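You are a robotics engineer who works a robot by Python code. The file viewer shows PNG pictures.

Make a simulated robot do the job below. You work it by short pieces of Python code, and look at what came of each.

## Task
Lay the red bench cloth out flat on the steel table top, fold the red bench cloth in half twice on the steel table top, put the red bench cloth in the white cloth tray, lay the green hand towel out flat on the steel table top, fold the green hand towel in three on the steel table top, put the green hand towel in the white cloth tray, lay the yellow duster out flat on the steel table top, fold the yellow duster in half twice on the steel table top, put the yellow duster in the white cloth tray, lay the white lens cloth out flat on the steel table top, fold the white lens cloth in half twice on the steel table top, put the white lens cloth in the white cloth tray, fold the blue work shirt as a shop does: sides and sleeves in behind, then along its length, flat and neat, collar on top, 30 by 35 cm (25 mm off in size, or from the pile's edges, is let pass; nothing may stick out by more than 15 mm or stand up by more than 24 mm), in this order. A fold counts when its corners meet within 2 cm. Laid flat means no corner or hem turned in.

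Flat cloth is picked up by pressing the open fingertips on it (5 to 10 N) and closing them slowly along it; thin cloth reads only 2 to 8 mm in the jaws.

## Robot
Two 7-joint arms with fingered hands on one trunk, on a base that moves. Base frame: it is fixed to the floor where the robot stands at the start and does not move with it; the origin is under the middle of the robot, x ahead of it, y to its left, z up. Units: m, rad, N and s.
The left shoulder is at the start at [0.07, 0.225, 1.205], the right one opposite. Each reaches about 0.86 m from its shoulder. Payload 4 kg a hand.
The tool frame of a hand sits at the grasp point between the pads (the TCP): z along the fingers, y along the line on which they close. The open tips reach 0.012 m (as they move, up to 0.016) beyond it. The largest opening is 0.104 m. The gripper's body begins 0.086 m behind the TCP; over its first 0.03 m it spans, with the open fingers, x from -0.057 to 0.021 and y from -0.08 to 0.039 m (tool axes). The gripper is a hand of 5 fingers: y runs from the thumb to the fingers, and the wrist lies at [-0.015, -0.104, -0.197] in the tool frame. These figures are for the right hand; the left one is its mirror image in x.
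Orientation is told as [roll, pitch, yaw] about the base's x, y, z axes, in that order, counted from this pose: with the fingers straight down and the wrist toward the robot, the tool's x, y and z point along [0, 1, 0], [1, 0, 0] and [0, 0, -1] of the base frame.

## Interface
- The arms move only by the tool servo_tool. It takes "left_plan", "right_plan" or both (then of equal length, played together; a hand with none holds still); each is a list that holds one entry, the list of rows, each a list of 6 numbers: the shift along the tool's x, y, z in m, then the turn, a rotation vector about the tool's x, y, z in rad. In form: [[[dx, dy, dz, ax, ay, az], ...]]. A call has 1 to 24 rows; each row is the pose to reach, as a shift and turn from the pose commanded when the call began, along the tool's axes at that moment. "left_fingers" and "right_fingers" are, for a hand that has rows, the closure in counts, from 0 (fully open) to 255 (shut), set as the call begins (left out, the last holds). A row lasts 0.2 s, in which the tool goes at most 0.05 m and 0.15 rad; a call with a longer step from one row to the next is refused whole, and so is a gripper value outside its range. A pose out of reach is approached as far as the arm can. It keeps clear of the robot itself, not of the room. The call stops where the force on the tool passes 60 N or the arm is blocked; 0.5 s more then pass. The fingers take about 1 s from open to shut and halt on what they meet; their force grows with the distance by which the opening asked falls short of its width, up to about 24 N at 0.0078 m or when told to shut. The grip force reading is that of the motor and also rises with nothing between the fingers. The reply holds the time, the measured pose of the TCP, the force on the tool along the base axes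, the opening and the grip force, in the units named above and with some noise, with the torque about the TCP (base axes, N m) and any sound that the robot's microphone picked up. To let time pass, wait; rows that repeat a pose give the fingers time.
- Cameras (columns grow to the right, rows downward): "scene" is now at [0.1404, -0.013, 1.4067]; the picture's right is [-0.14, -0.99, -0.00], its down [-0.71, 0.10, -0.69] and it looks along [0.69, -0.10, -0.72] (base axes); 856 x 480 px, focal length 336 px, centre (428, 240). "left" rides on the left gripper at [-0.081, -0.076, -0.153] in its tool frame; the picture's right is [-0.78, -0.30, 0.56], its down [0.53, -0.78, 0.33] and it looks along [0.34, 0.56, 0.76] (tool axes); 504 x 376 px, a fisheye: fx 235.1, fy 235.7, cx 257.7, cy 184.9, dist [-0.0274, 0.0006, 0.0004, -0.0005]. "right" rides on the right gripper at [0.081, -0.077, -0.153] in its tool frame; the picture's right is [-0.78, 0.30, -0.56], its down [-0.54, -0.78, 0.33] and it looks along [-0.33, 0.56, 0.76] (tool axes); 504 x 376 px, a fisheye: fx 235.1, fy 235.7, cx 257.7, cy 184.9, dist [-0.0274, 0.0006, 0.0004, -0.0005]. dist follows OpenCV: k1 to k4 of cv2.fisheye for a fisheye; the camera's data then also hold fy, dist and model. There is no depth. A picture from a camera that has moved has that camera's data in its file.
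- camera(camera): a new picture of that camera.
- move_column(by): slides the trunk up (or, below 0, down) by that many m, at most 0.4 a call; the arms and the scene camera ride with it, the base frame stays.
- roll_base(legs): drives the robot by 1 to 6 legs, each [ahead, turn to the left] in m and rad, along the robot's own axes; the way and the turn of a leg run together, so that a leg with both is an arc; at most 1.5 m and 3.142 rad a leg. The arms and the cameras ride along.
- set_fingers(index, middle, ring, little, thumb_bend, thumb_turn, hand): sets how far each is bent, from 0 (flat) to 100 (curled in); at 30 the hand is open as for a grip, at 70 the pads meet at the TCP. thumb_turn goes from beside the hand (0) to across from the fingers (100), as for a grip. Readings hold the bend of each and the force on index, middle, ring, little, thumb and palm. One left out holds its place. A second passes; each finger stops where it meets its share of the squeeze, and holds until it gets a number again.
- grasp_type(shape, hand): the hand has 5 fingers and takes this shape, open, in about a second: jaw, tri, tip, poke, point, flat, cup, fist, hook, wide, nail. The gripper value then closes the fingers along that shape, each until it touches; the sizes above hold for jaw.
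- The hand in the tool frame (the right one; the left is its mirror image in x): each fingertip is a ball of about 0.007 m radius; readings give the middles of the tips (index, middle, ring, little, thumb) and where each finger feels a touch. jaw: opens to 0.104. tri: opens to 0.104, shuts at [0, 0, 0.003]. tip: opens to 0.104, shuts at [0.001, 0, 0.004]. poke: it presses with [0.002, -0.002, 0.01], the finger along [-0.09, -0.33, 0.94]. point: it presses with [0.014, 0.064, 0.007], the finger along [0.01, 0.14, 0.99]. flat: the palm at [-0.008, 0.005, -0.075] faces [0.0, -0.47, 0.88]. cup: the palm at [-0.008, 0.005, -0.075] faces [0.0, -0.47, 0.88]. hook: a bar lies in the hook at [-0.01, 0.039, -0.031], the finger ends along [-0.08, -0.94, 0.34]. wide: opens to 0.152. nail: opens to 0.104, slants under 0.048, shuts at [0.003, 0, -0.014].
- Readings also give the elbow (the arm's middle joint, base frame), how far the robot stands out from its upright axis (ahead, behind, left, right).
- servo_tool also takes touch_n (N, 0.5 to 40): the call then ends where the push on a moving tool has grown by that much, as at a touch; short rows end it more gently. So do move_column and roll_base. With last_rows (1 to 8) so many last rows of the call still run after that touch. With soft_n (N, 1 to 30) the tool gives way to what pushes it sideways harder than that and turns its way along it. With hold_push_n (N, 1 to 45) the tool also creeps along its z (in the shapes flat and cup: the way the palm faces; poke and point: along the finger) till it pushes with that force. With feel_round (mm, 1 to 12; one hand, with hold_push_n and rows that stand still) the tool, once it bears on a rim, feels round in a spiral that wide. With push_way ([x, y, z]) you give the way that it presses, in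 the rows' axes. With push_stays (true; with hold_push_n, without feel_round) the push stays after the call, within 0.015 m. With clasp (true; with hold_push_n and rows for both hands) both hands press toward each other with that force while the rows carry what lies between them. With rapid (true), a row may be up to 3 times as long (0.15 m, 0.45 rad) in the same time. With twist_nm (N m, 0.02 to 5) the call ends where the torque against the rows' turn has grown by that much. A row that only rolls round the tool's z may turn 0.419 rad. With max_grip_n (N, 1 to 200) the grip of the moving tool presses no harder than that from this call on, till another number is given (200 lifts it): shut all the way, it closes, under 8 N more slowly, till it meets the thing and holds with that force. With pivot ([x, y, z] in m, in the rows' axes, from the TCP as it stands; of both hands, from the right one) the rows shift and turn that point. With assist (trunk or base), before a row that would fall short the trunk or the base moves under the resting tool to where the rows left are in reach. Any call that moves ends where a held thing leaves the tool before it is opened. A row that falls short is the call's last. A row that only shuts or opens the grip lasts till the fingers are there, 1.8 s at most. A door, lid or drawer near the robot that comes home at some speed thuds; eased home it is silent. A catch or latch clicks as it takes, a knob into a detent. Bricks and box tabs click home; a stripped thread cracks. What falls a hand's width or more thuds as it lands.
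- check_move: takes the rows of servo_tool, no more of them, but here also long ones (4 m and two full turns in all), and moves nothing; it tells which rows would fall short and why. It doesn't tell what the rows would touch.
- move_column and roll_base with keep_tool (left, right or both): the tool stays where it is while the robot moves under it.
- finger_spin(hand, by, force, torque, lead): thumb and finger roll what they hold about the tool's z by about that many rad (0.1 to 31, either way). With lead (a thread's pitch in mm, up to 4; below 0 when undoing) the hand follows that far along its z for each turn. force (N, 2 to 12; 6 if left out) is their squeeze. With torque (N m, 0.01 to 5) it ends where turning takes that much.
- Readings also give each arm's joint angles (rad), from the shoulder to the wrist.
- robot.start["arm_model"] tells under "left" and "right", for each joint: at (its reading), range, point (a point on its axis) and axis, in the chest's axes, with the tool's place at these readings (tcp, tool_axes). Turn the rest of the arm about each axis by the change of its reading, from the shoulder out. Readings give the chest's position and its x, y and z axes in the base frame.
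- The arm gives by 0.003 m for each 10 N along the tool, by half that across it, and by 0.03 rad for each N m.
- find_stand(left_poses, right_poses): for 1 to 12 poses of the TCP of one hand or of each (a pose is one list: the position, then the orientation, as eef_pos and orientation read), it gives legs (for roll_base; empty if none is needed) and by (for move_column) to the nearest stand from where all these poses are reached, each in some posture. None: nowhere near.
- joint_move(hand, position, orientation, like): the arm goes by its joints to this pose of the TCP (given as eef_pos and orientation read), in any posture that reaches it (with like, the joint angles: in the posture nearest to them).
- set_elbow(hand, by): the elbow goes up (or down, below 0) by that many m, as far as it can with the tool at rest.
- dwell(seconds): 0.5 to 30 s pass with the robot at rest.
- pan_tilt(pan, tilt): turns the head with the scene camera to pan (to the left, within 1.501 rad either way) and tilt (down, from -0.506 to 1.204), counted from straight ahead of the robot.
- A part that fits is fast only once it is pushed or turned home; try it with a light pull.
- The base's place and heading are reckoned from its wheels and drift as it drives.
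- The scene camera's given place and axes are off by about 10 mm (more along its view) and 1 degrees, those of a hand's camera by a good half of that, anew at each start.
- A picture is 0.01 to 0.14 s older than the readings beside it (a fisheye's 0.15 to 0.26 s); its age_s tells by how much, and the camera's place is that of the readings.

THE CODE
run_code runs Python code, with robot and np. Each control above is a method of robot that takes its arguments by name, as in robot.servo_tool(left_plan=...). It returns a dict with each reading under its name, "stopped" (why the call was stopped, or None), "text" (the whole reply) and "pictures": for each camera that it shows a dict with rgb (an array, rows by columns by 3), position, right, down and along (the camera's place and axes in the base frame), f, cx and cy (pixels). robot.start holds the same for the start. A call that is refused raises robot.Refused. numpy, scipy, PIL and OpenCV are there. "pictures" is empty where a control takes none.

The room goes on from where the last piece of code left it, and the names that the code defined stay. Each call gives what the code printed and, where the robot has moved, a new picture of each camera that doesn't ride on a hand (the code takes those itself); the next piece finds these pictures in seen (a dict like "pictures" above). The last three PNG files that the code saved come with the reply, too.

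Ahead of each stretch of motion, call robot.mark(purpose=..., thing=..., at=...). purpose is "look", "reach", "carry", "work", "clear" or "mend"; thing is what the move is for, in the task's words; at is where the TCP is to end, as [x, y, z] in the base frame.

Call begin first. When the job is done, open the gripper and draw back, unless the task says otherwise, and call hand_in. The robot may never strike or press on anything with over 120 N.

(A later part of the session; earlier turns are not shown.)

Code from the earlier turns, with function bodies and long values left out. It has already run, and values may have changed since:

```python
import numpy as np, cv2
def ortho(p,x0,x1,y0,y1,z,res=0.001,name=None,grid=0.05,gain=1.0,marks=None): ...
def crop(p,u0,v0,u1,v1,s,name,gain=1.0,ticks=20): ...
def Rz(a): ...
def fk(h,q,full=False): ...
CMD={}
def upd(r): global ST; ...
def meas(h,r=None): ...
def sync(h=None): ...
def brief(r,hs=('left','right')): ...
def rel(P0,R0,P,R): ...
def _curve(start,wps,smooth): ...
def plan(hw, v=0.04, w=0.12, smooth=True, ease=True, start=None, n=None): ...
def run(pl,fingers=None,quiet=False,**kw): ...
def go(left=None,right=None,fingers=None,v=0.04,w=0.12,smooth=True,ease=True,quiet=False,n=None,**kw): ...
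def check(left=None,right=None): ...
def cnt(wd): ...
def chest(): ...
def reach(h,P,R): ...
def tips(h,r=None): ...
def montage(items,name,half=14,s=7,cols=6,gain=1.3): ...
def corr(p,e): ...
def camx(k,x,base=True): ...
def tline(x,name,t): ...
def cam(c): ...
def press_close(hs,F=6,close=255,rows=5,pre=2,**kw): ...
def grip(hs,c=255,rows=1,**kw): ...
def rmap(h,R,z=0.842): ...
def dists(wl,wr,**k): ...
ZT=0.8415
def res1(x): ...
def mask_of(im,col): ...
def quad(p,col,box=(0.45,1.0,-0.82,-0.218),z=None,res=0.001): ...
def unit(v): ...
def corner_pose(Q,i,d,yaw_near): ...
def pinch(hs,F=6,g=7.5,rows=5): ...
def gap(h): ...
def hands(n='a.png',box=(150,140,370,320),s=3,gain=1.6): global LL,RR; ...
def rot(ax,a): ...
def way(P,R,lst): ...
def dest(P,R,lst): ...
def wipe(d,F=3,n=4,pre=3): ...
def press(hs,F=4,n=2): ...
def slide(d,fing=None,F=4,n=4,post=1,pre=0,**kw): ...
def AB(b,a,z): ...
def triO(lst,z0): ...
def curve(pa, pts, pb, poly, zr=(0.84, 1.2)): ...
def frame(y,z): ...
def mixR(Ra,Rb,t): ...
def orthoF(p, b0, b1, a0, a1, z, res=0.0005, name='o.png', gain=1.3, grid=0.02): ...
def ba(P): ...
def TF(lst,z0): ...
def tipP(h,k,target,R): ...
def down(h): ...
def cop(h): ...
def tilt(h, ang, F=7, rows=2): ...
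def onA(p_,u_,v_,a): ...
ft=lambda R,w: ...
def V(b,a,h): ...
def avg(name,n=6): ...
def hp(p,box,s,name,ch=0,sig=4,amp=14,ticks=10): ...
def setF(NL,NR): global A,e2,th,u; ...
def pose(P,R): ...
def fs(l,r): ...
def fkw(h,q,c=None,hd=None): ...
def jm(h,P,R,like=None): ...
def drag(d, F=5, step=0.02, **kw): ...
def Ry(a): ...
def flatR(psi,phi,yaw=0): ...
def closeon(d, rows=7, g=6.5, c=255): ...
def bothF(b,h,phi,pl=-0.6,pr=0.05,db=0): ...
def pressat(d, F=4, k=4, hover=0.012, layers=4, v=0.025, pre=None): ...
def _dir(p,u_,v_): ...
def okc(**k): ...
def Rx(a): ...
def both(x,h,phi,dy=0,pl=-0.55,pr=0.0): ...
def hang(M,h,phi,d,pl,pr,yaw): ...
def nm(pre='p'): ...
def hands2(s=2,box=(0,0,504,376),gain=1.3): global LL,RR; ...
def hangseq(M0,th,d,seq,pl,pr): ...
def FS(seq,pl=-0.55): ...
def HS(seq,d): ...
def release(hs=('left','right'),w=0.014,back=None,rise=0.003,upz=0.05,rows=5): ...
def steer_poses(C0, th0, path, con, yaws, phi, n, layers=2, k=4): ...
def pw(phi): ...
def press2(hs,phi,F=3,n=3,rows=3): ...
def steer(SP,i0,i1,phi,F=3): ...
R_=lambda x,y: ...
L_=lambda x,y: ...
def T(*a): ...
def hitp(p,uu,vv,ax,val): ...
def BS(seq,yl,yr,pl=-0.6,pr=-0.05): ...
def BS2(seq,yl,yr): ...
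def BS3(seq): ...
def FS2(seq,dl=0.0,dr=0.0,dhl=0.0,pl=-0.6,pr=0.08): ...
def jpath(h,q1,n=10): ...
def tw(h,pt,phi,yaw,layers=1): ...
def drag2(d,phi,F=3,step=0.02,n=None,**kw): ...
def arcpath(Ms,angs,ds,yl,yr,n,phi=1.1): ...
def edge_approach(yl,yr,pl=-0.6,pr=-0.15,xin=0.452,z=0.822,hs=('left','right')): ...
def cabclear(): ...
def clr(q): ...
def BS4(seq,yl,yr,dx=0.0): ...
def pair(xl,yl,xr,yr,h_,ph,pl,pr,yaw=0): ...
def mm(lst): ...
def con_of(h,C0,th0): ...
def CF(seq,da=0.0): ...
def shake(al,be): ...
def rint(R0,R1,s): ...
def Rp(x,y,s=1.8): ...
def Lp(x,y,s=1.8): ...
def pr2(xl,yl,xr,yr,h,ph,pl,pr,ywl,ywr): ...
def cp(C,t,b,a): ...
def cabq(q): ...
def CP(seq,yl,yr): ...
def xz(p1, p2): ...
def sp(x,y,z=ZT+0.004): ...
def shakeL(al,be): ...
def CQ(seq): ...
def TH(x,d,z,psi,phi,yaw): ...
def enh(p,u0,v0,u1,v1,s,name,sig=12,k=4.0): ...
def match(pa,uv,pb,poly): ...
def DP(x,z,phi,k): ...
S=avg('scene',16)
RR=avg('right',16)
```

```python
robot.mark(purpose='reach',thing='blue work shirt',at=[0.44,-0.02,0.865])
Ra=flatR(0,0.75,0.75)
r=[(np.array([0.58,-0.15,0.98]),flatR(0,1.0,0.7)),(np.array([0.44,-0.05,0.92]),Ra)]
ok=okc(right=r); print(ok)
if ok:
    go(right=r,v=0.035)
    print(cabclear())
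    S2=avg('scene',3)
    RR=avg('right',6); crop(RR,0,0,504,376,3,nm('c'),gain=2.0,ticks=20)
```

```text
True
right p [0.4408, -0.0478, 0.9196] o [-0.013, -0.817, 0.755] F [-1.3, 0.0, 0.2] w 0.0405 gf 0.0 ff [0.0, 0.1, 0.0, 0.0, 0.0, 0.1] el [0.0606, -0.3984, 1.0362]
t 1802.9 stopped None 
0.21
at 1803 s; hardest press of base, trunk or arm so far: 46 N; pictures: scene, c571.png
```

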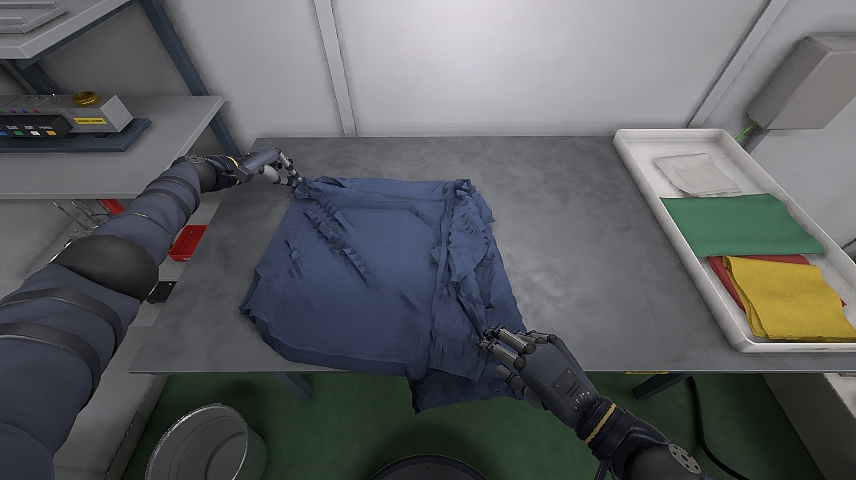

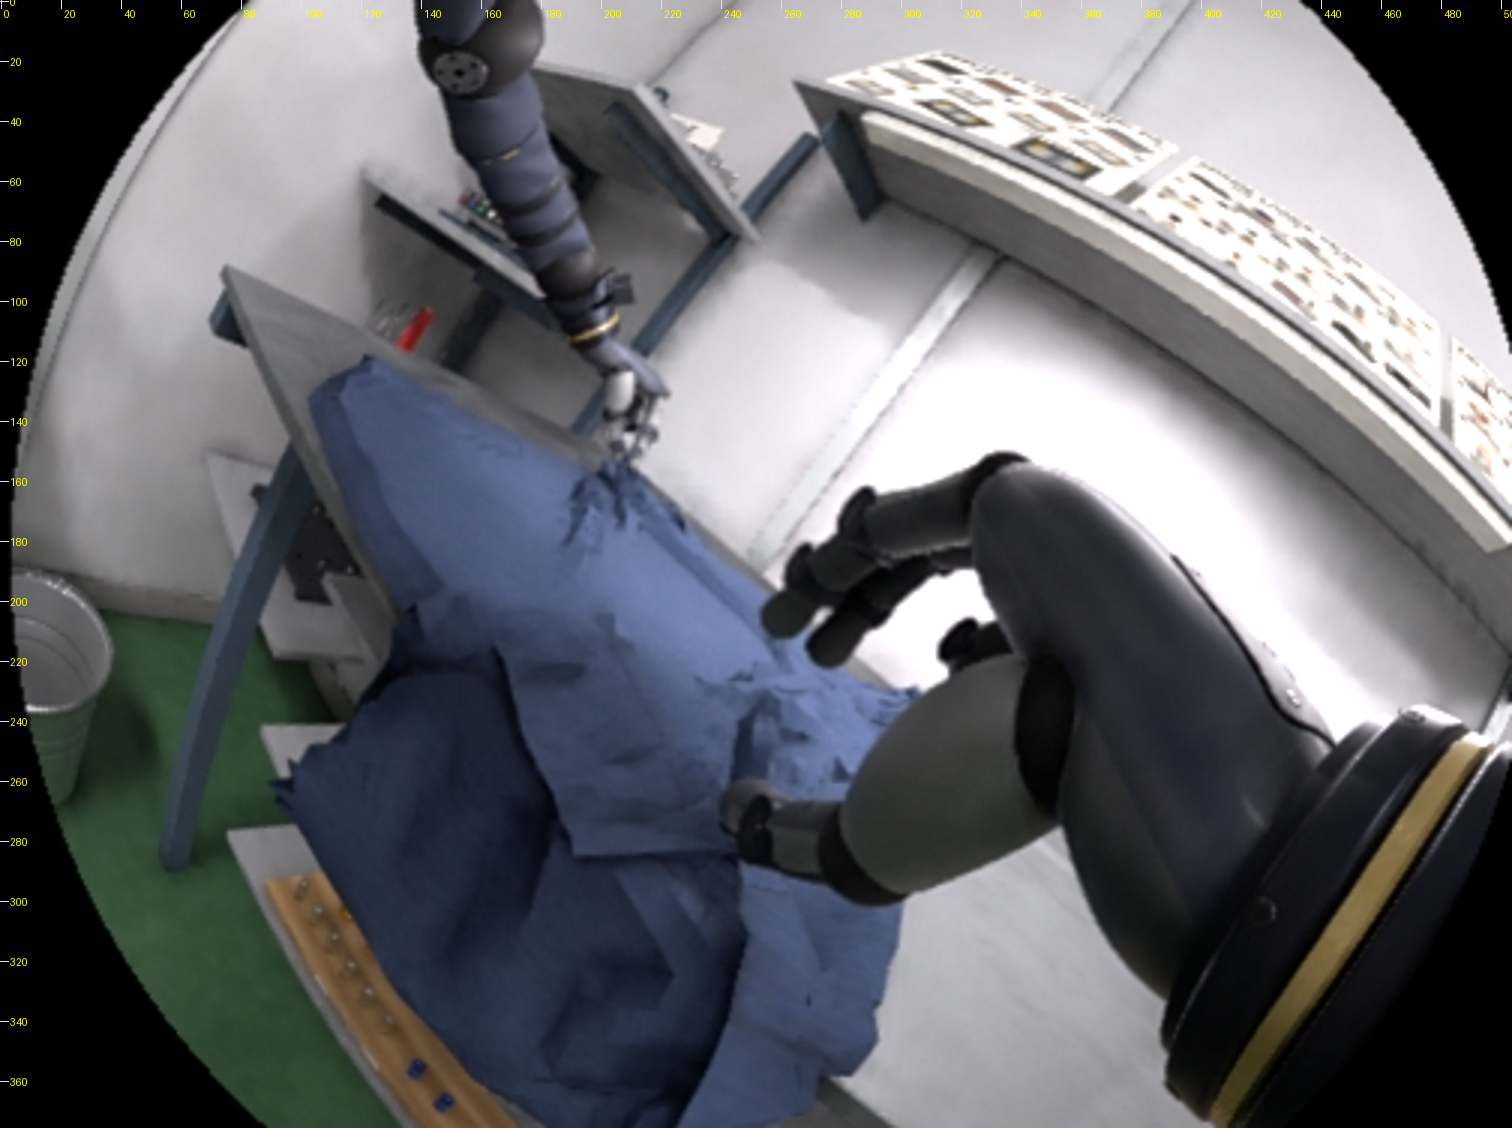

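```python
T((S,428,366),(RR,165,215)); T((S,478,380),(RR,192,285)); T((S,468,376),(RR,184,268)); T((S,415,413),(RR,91,261)); T((S,489,346),(RR,244,285)); T((S,526,401),(RR,226,376))
crop(RR,80,180,310,376,6,nm('c'),gain=2.6,ticks=10)
```

```text
[0.444 0.05  0.86 ] [0.0004, 0.0004]
[ 0.4274 -0.031   0.8447] [0.002, 0.002]
[ 0.4317 -0.0138  0.8478] [0.003, 0.003]
[0.3932 0.0724 0.7642] [0.0004, 0.0004]
[ 0.4827 -0.0537  0.8533] [0.0006, 0.0006]
[ 0.404  -0.1108  0.8198] [0.0019, 0.0019]
at 1803 s; hardest press of base, trunk or arm so far: 46 N; pictures: c572.png
```

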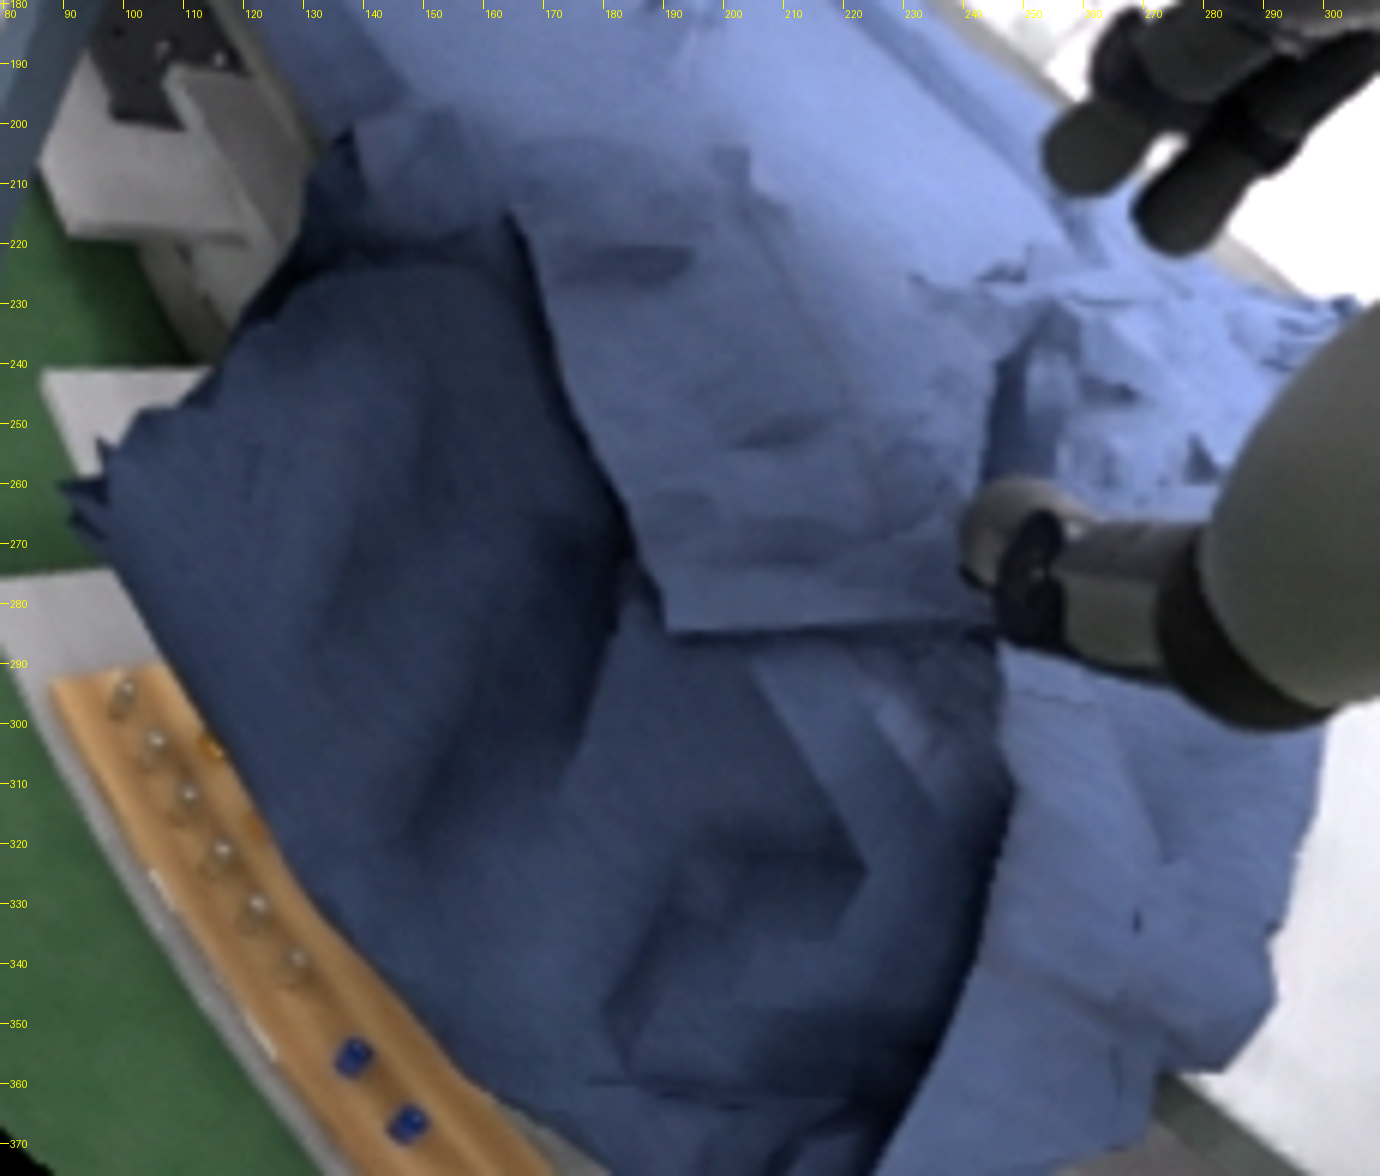

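```python
Rg=flatR(0,1.02,0.55)
Pg=tipP('right',4,[0.418,-0.014,0.835],Rg)
r=[(Pg+np.array([-0.004,-0.003,0.03]),Rg),(Pg,Rg)]
ok=okc(right=r); print(ok,Pg)
if ok:
    go(right=r,v=0.02)
    print(tips('right'))
    RR=avg('right',3); crop(RR,130,120,380,360,4,nm('c'),gain=2.6,ticks=20)
```

```text
True [ 0.4375 -0.0019  0.8524]
right p [0.4391, 0.0002, 0.8517] o [-0.007, -0.548, 0.553] F [-0.1, -0.4, -0.1] w 0.0405 gf 0.1 ff [0.0, 0.0, 0.1, 0.0, 0.0, 0.0] el [0.0966, -0.363, 0.9804]
t 1804.9 stopped None 
[[ 0.4563  0.021   0.8631]
 [ 0.465   0.0058  0.8627]
 [ 0.4225 -0.0392  0.8957]
 [ 0.4244 -0.0503  0.9008]
 [ 0.4196 -0.012   0.8344]]
at 1805 s; hardest press of base, trunk or arm so far: 46 N; pictures: scene, c573.png
```

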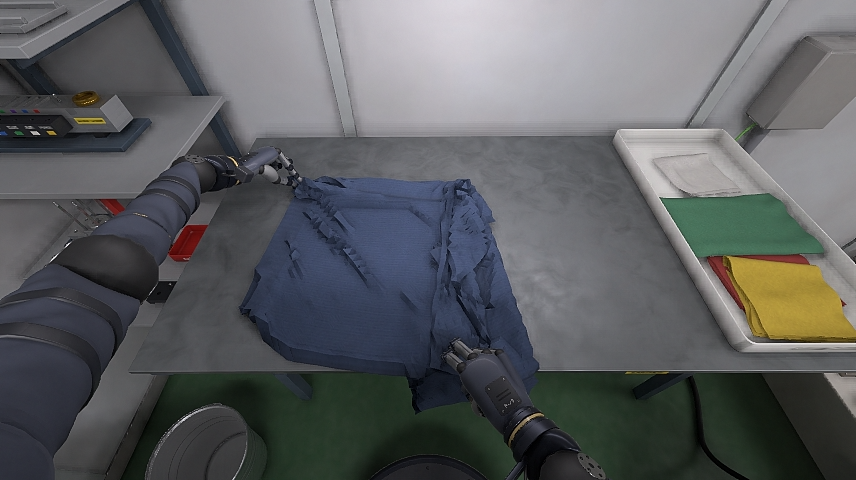

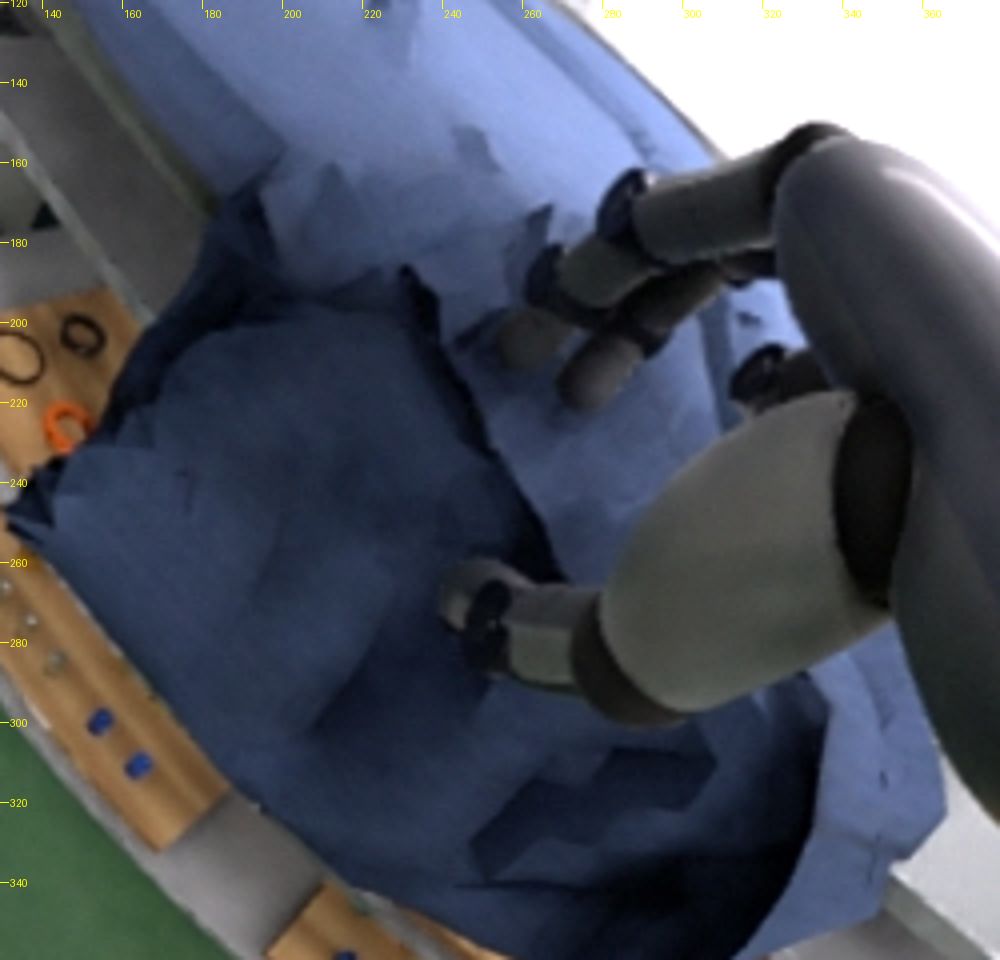

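```python
closeon({'right':[Pg+np.array([-0.002,-0.001,-0.003]),Pg+np.array([-0.006,-0.003,-0.002])]},rows=8,g=12)
P0,R0=CMD['right']
robot.mark(purpose='work',thing='blue work shirt',at=[0.9,-0.36,0.9])
go(right=[(P0+np.array([0.012,0,0.06]),R0)],v=0.02)
print(gap('right'))
RR=avg('right',3); crop(RR,100,100,400,376,4,nm('c'),gain=2.6,ticks=20)
```

```text
right p [0.4323, -0.0028, 0.8508] o [-0.009, -0.554, 0.552] F [-0.2, 0.4, 4.2] w 0.0 gf 0.1 ff [0.0, 0.0, 0.0, 0.0, 0.1, 0.1] el [0.09, -0.3602, 0.9858]
t 1807.0 stopped None 
right gap [0.0155, 0.0191]
right p [0.4445, -0.0012, 0.9047] o [-0.009, -0.549, 0.552] F [0.9, 0.5, -0.2] w 0.0 gf 12.3 ff [0.0, 0.1, 0.1, 0.1, 0.1, 0.0] el [0.1246, -0.3748, 0.9815]
t 1809.0 stopped None 
[0.0118, 0.0152]
at 1811 s; hardest press of base, trunk or arm so far: 46 N; pictures: scene, c574.png
```

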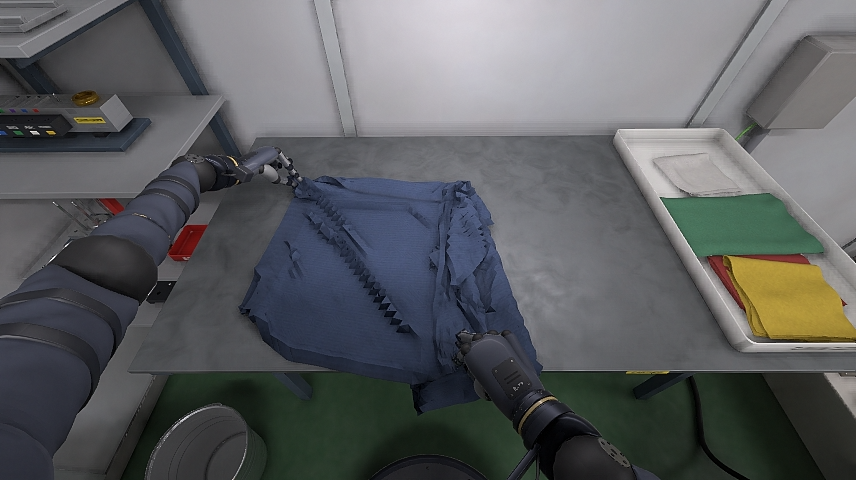

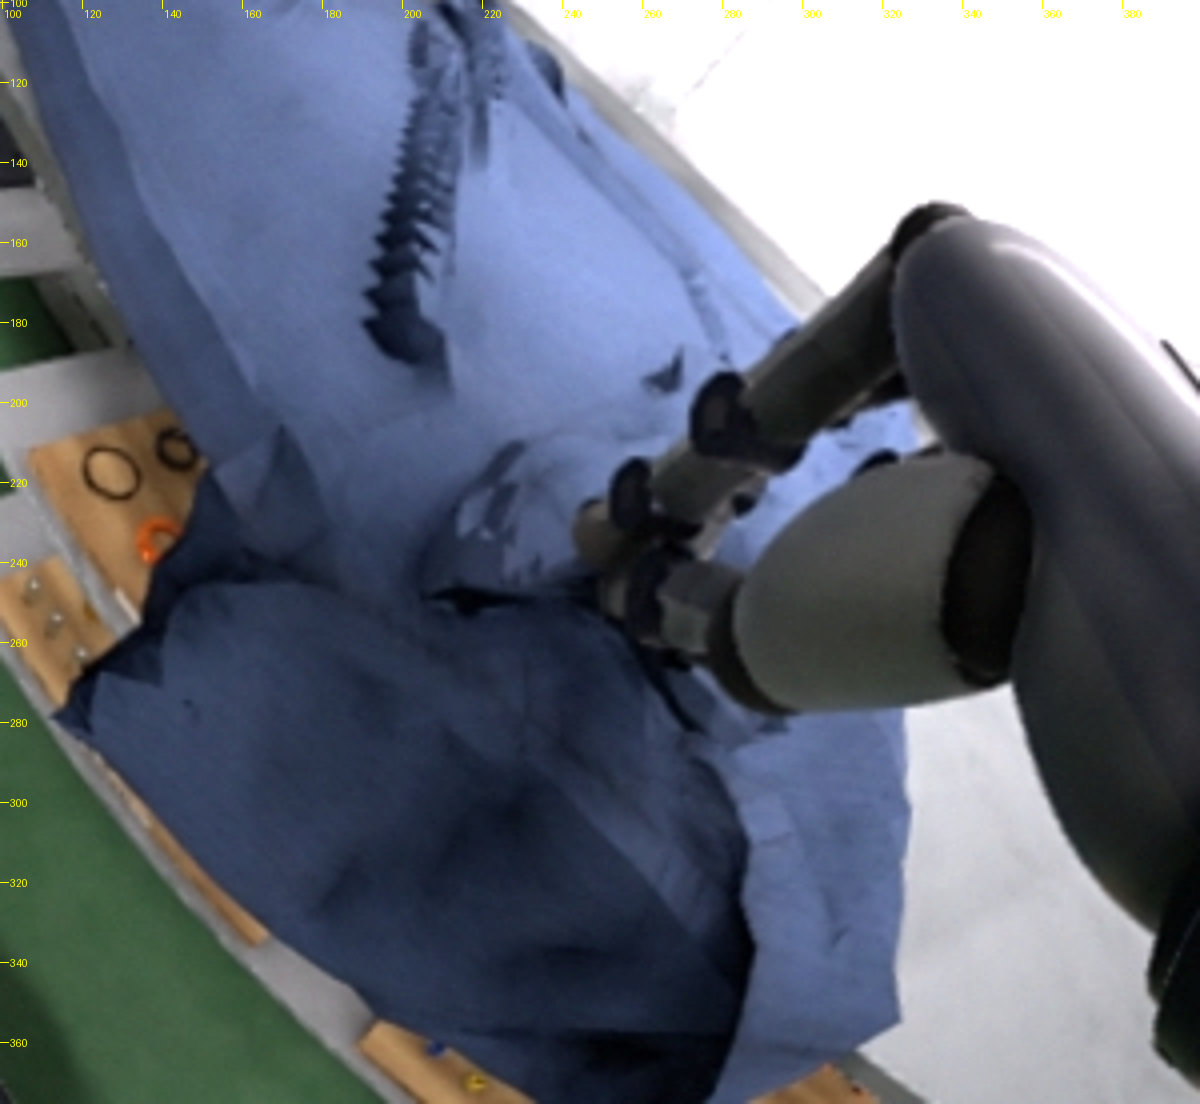

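```python
r=[(np.array([0.50,-0.02,1.0]),flatR(0,1.0,0.55)),(np.array([0.62,-0.08,1.10]),flatR(0,1.0,0.5))]
ok=okc(right=r); print(ok)
if ok:
    go(right=r,v=0.03)
    print(gap('right'))
    S=avg('scene',3); crop(S,168,60,688,440,3,nm('c'),gain=2.2,ticks=20)
```

```text
False
at 1812 s; hardest press of base, trunk or arm so far: 46 N; pictures: scene
```

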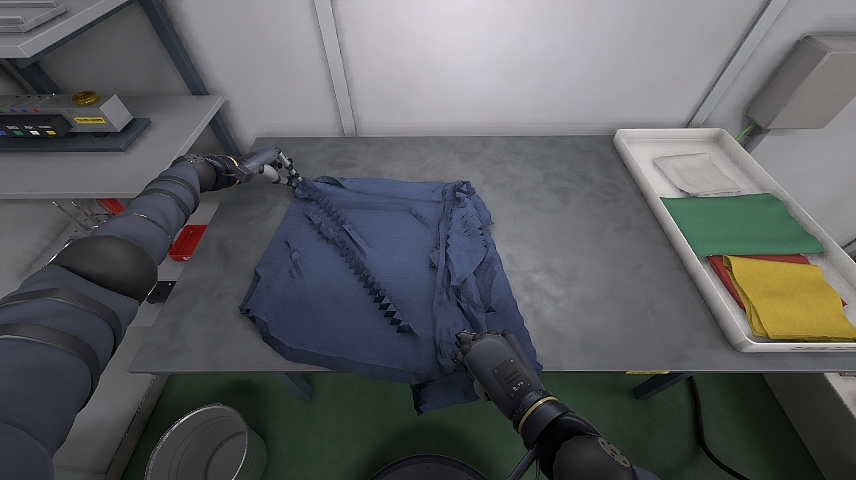

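```python
r=[(np.array([0.55,-0.01,0.97]),flatR(0,0.95,0.55)),(np.array([0.68,-0.07,1.08]),flatR(0,0.9,0.5))]
ok=okc(right=r); print(ok)
if ok:
    go(right=r,v=0.03)
    print(gap('right'))
    S=avg('scene',3); crop(S,168,60,688,440,3,nm('c'),gain=2.2,ticks=20)
```

```text
True
SHORT right 0.0103 0.007
right p [0.6792, -0.0692, 1.0698] o [0.007, -0.666, 0.495] F [-0.5, 0.3, -0.5] w 0.0 gf 12.2 ff [0.0, 0.0, 0.0, 0.0, 0.1, 0.0] el [0.3368, -0.413, 1.0472]
t 1815.0 stopped None 
[0.0118, 0.0152]
at 1817 s; hardest press of base, trunk or arm so far: 46 N; pictures: scene, c575.png
```

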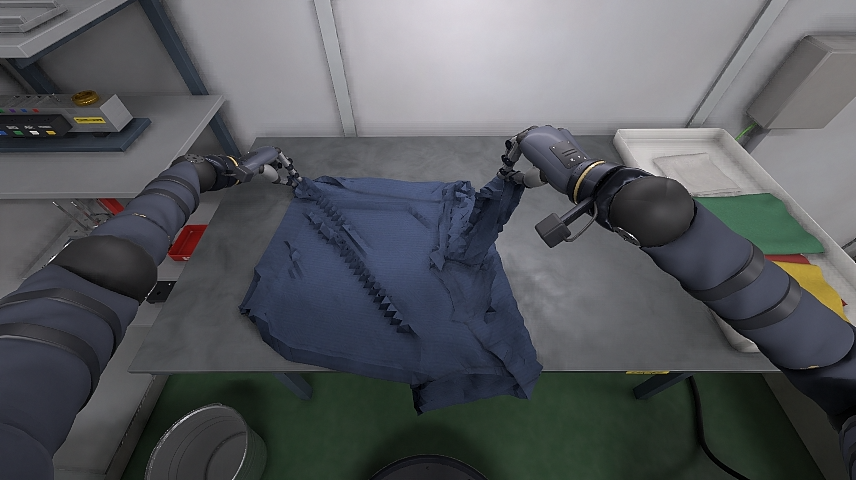

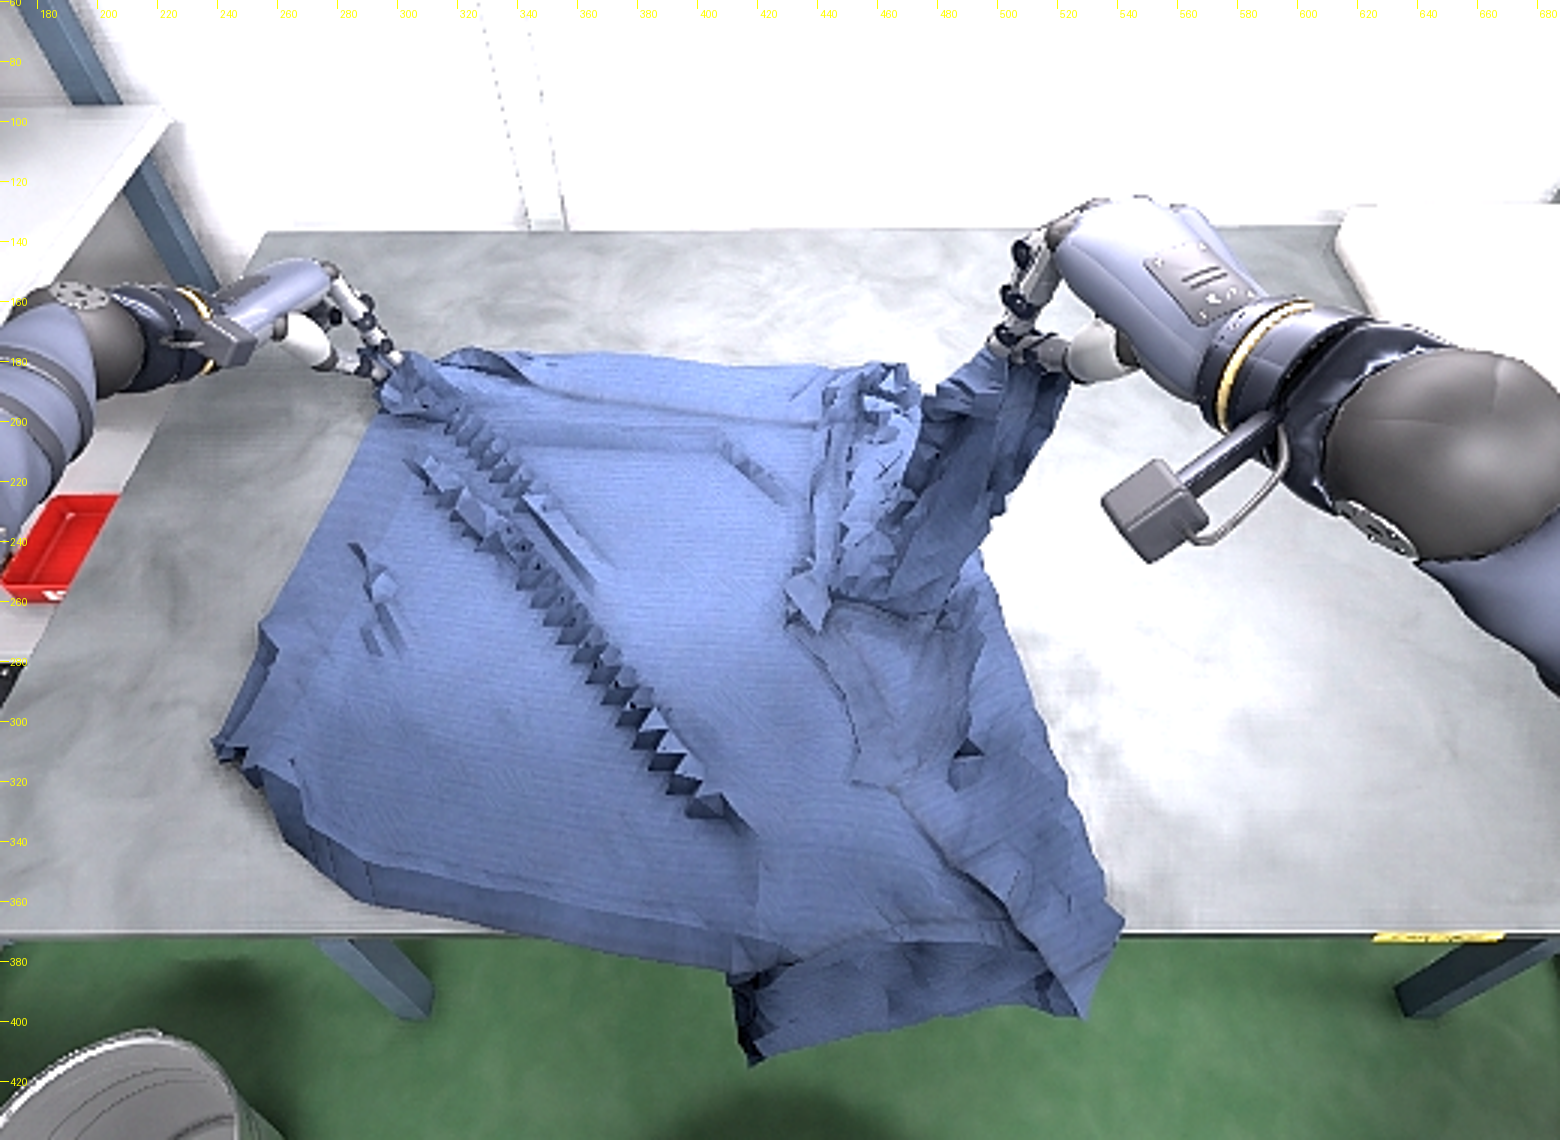

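```python
r=[(np.array([0.76,-0.13,1.2]),flatR(0,0.8,0.45)),(np.array([0.82,-0.2,1.29]),flatR(0,0.7,0.4))]
ok=okc(right=r); print(ok)
if ok:
    go(right=r,v=0.03)
    print(gap('right'))
    S=avg('scene',6); crop(S,268,20,688,420,3,nm('c'),gain=2.4,ticks=20)
    hands2(s=1.8,gain=1.9)
```

```text
True
right p [0.8202, -0.2019, 1.2908] o [-0.004, -0.873, 0.407] F [0.1, 0.5, -0.2] w 0.0 gf 12.2 ff [0.0, 0.0, 0.0, 0.0, 0.0, 0.1] el [0.4097, -0.4213, 1.1487]
t 1824.0 stopped None 
[0.0118, 0.0152]
at 1826 s; hardest press of base, trunk or arm so far: 46 N; pictures: scene, c576.png, h577.png
```

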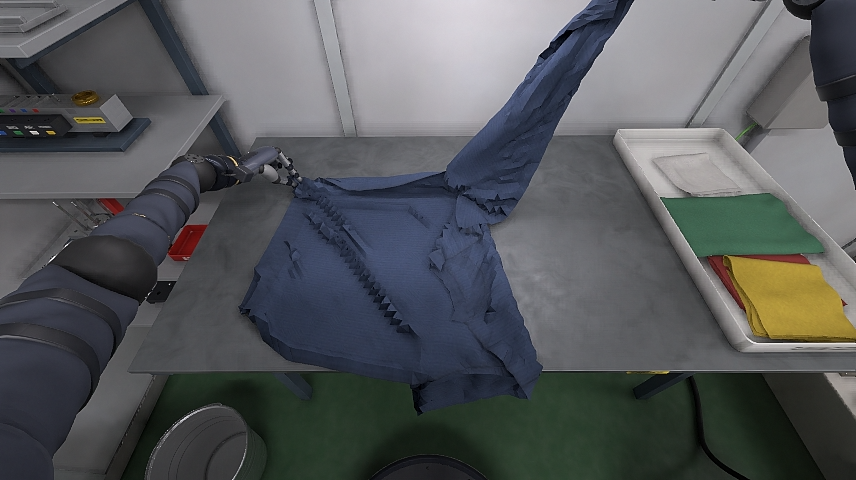

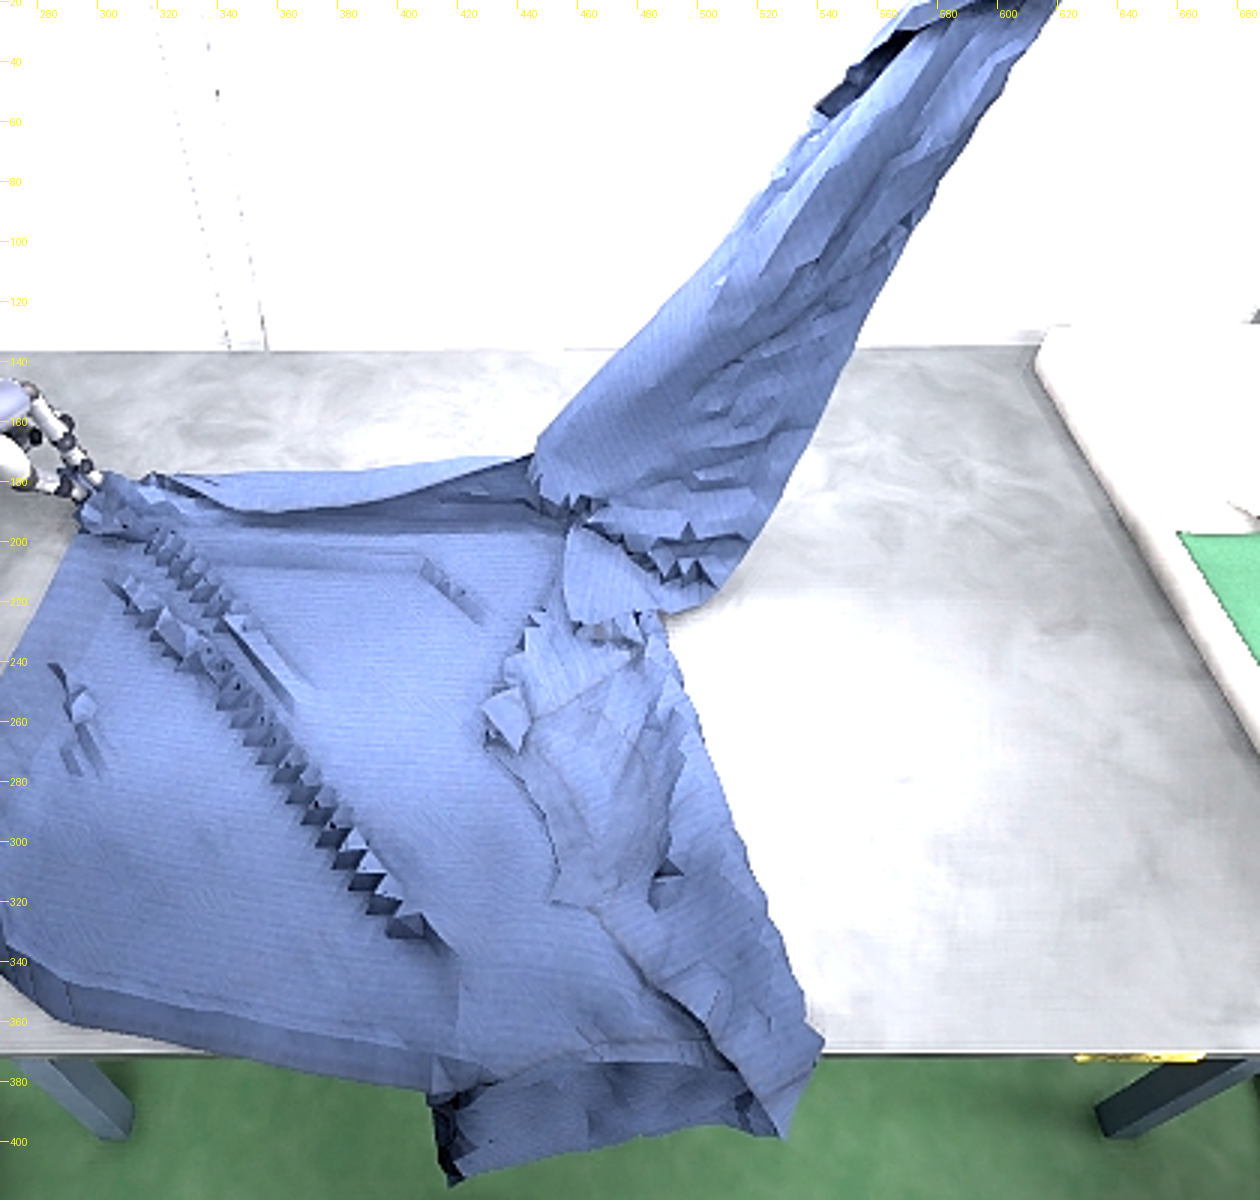

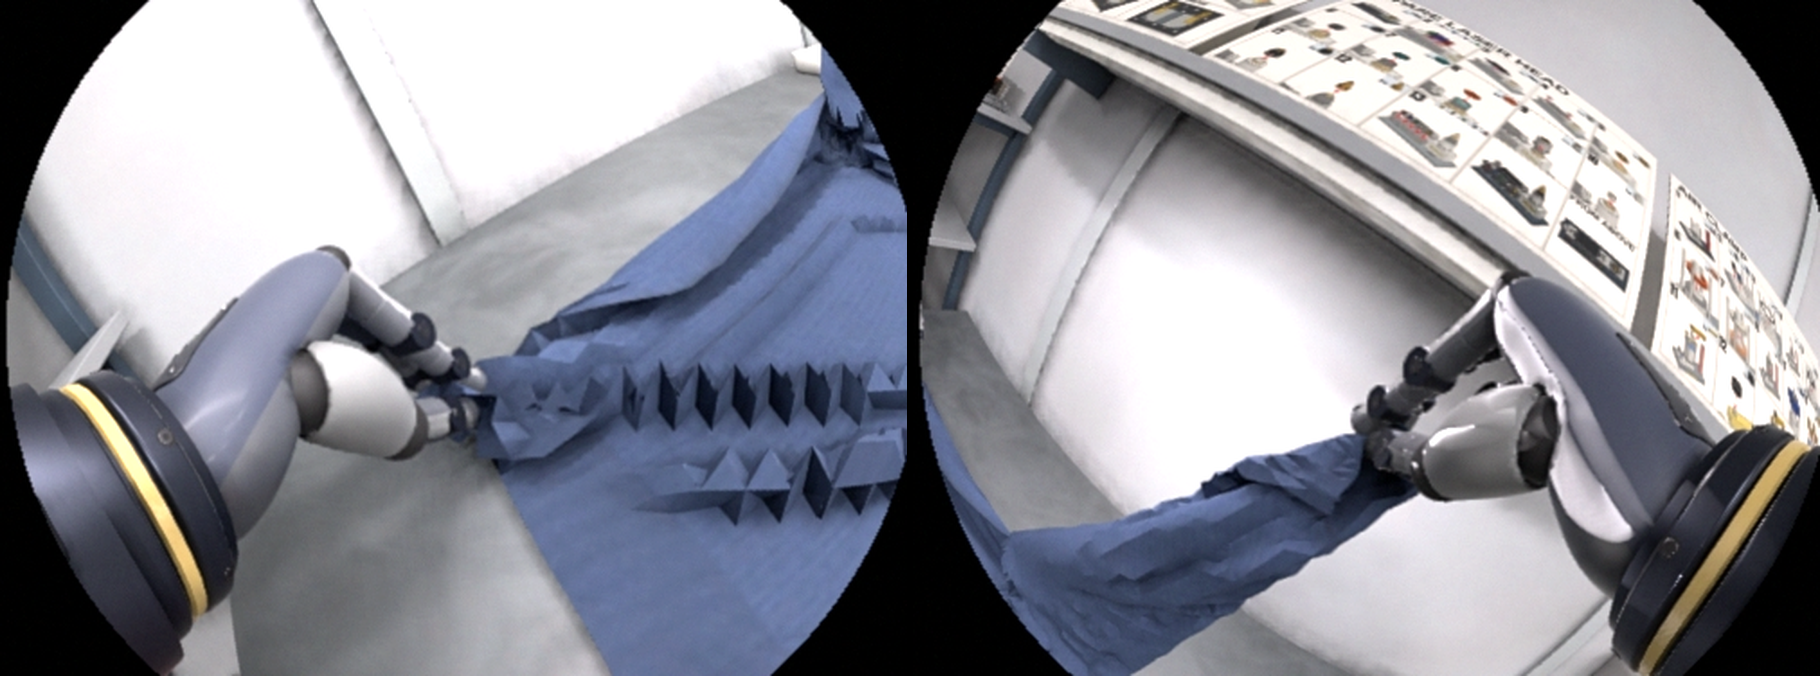

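```python
S=avg('scene',16)
crop(S,410,180,560,415,6,nm('c'),gain=2.4,ticks=10)
enh(S,410,180,560,415,6,nm('e'),sig=4,k=7)
ortho(S,0.36,0.94,-0.22,0.16,ZT+0.008,res=0.0004,name=nm('o'),grid=0.05,gain=2.4)
```

```text
at 1826 s; hardest press of base, trunk or arm so far: 46 N; pictures: c578.png, e579.png, o580.png
```

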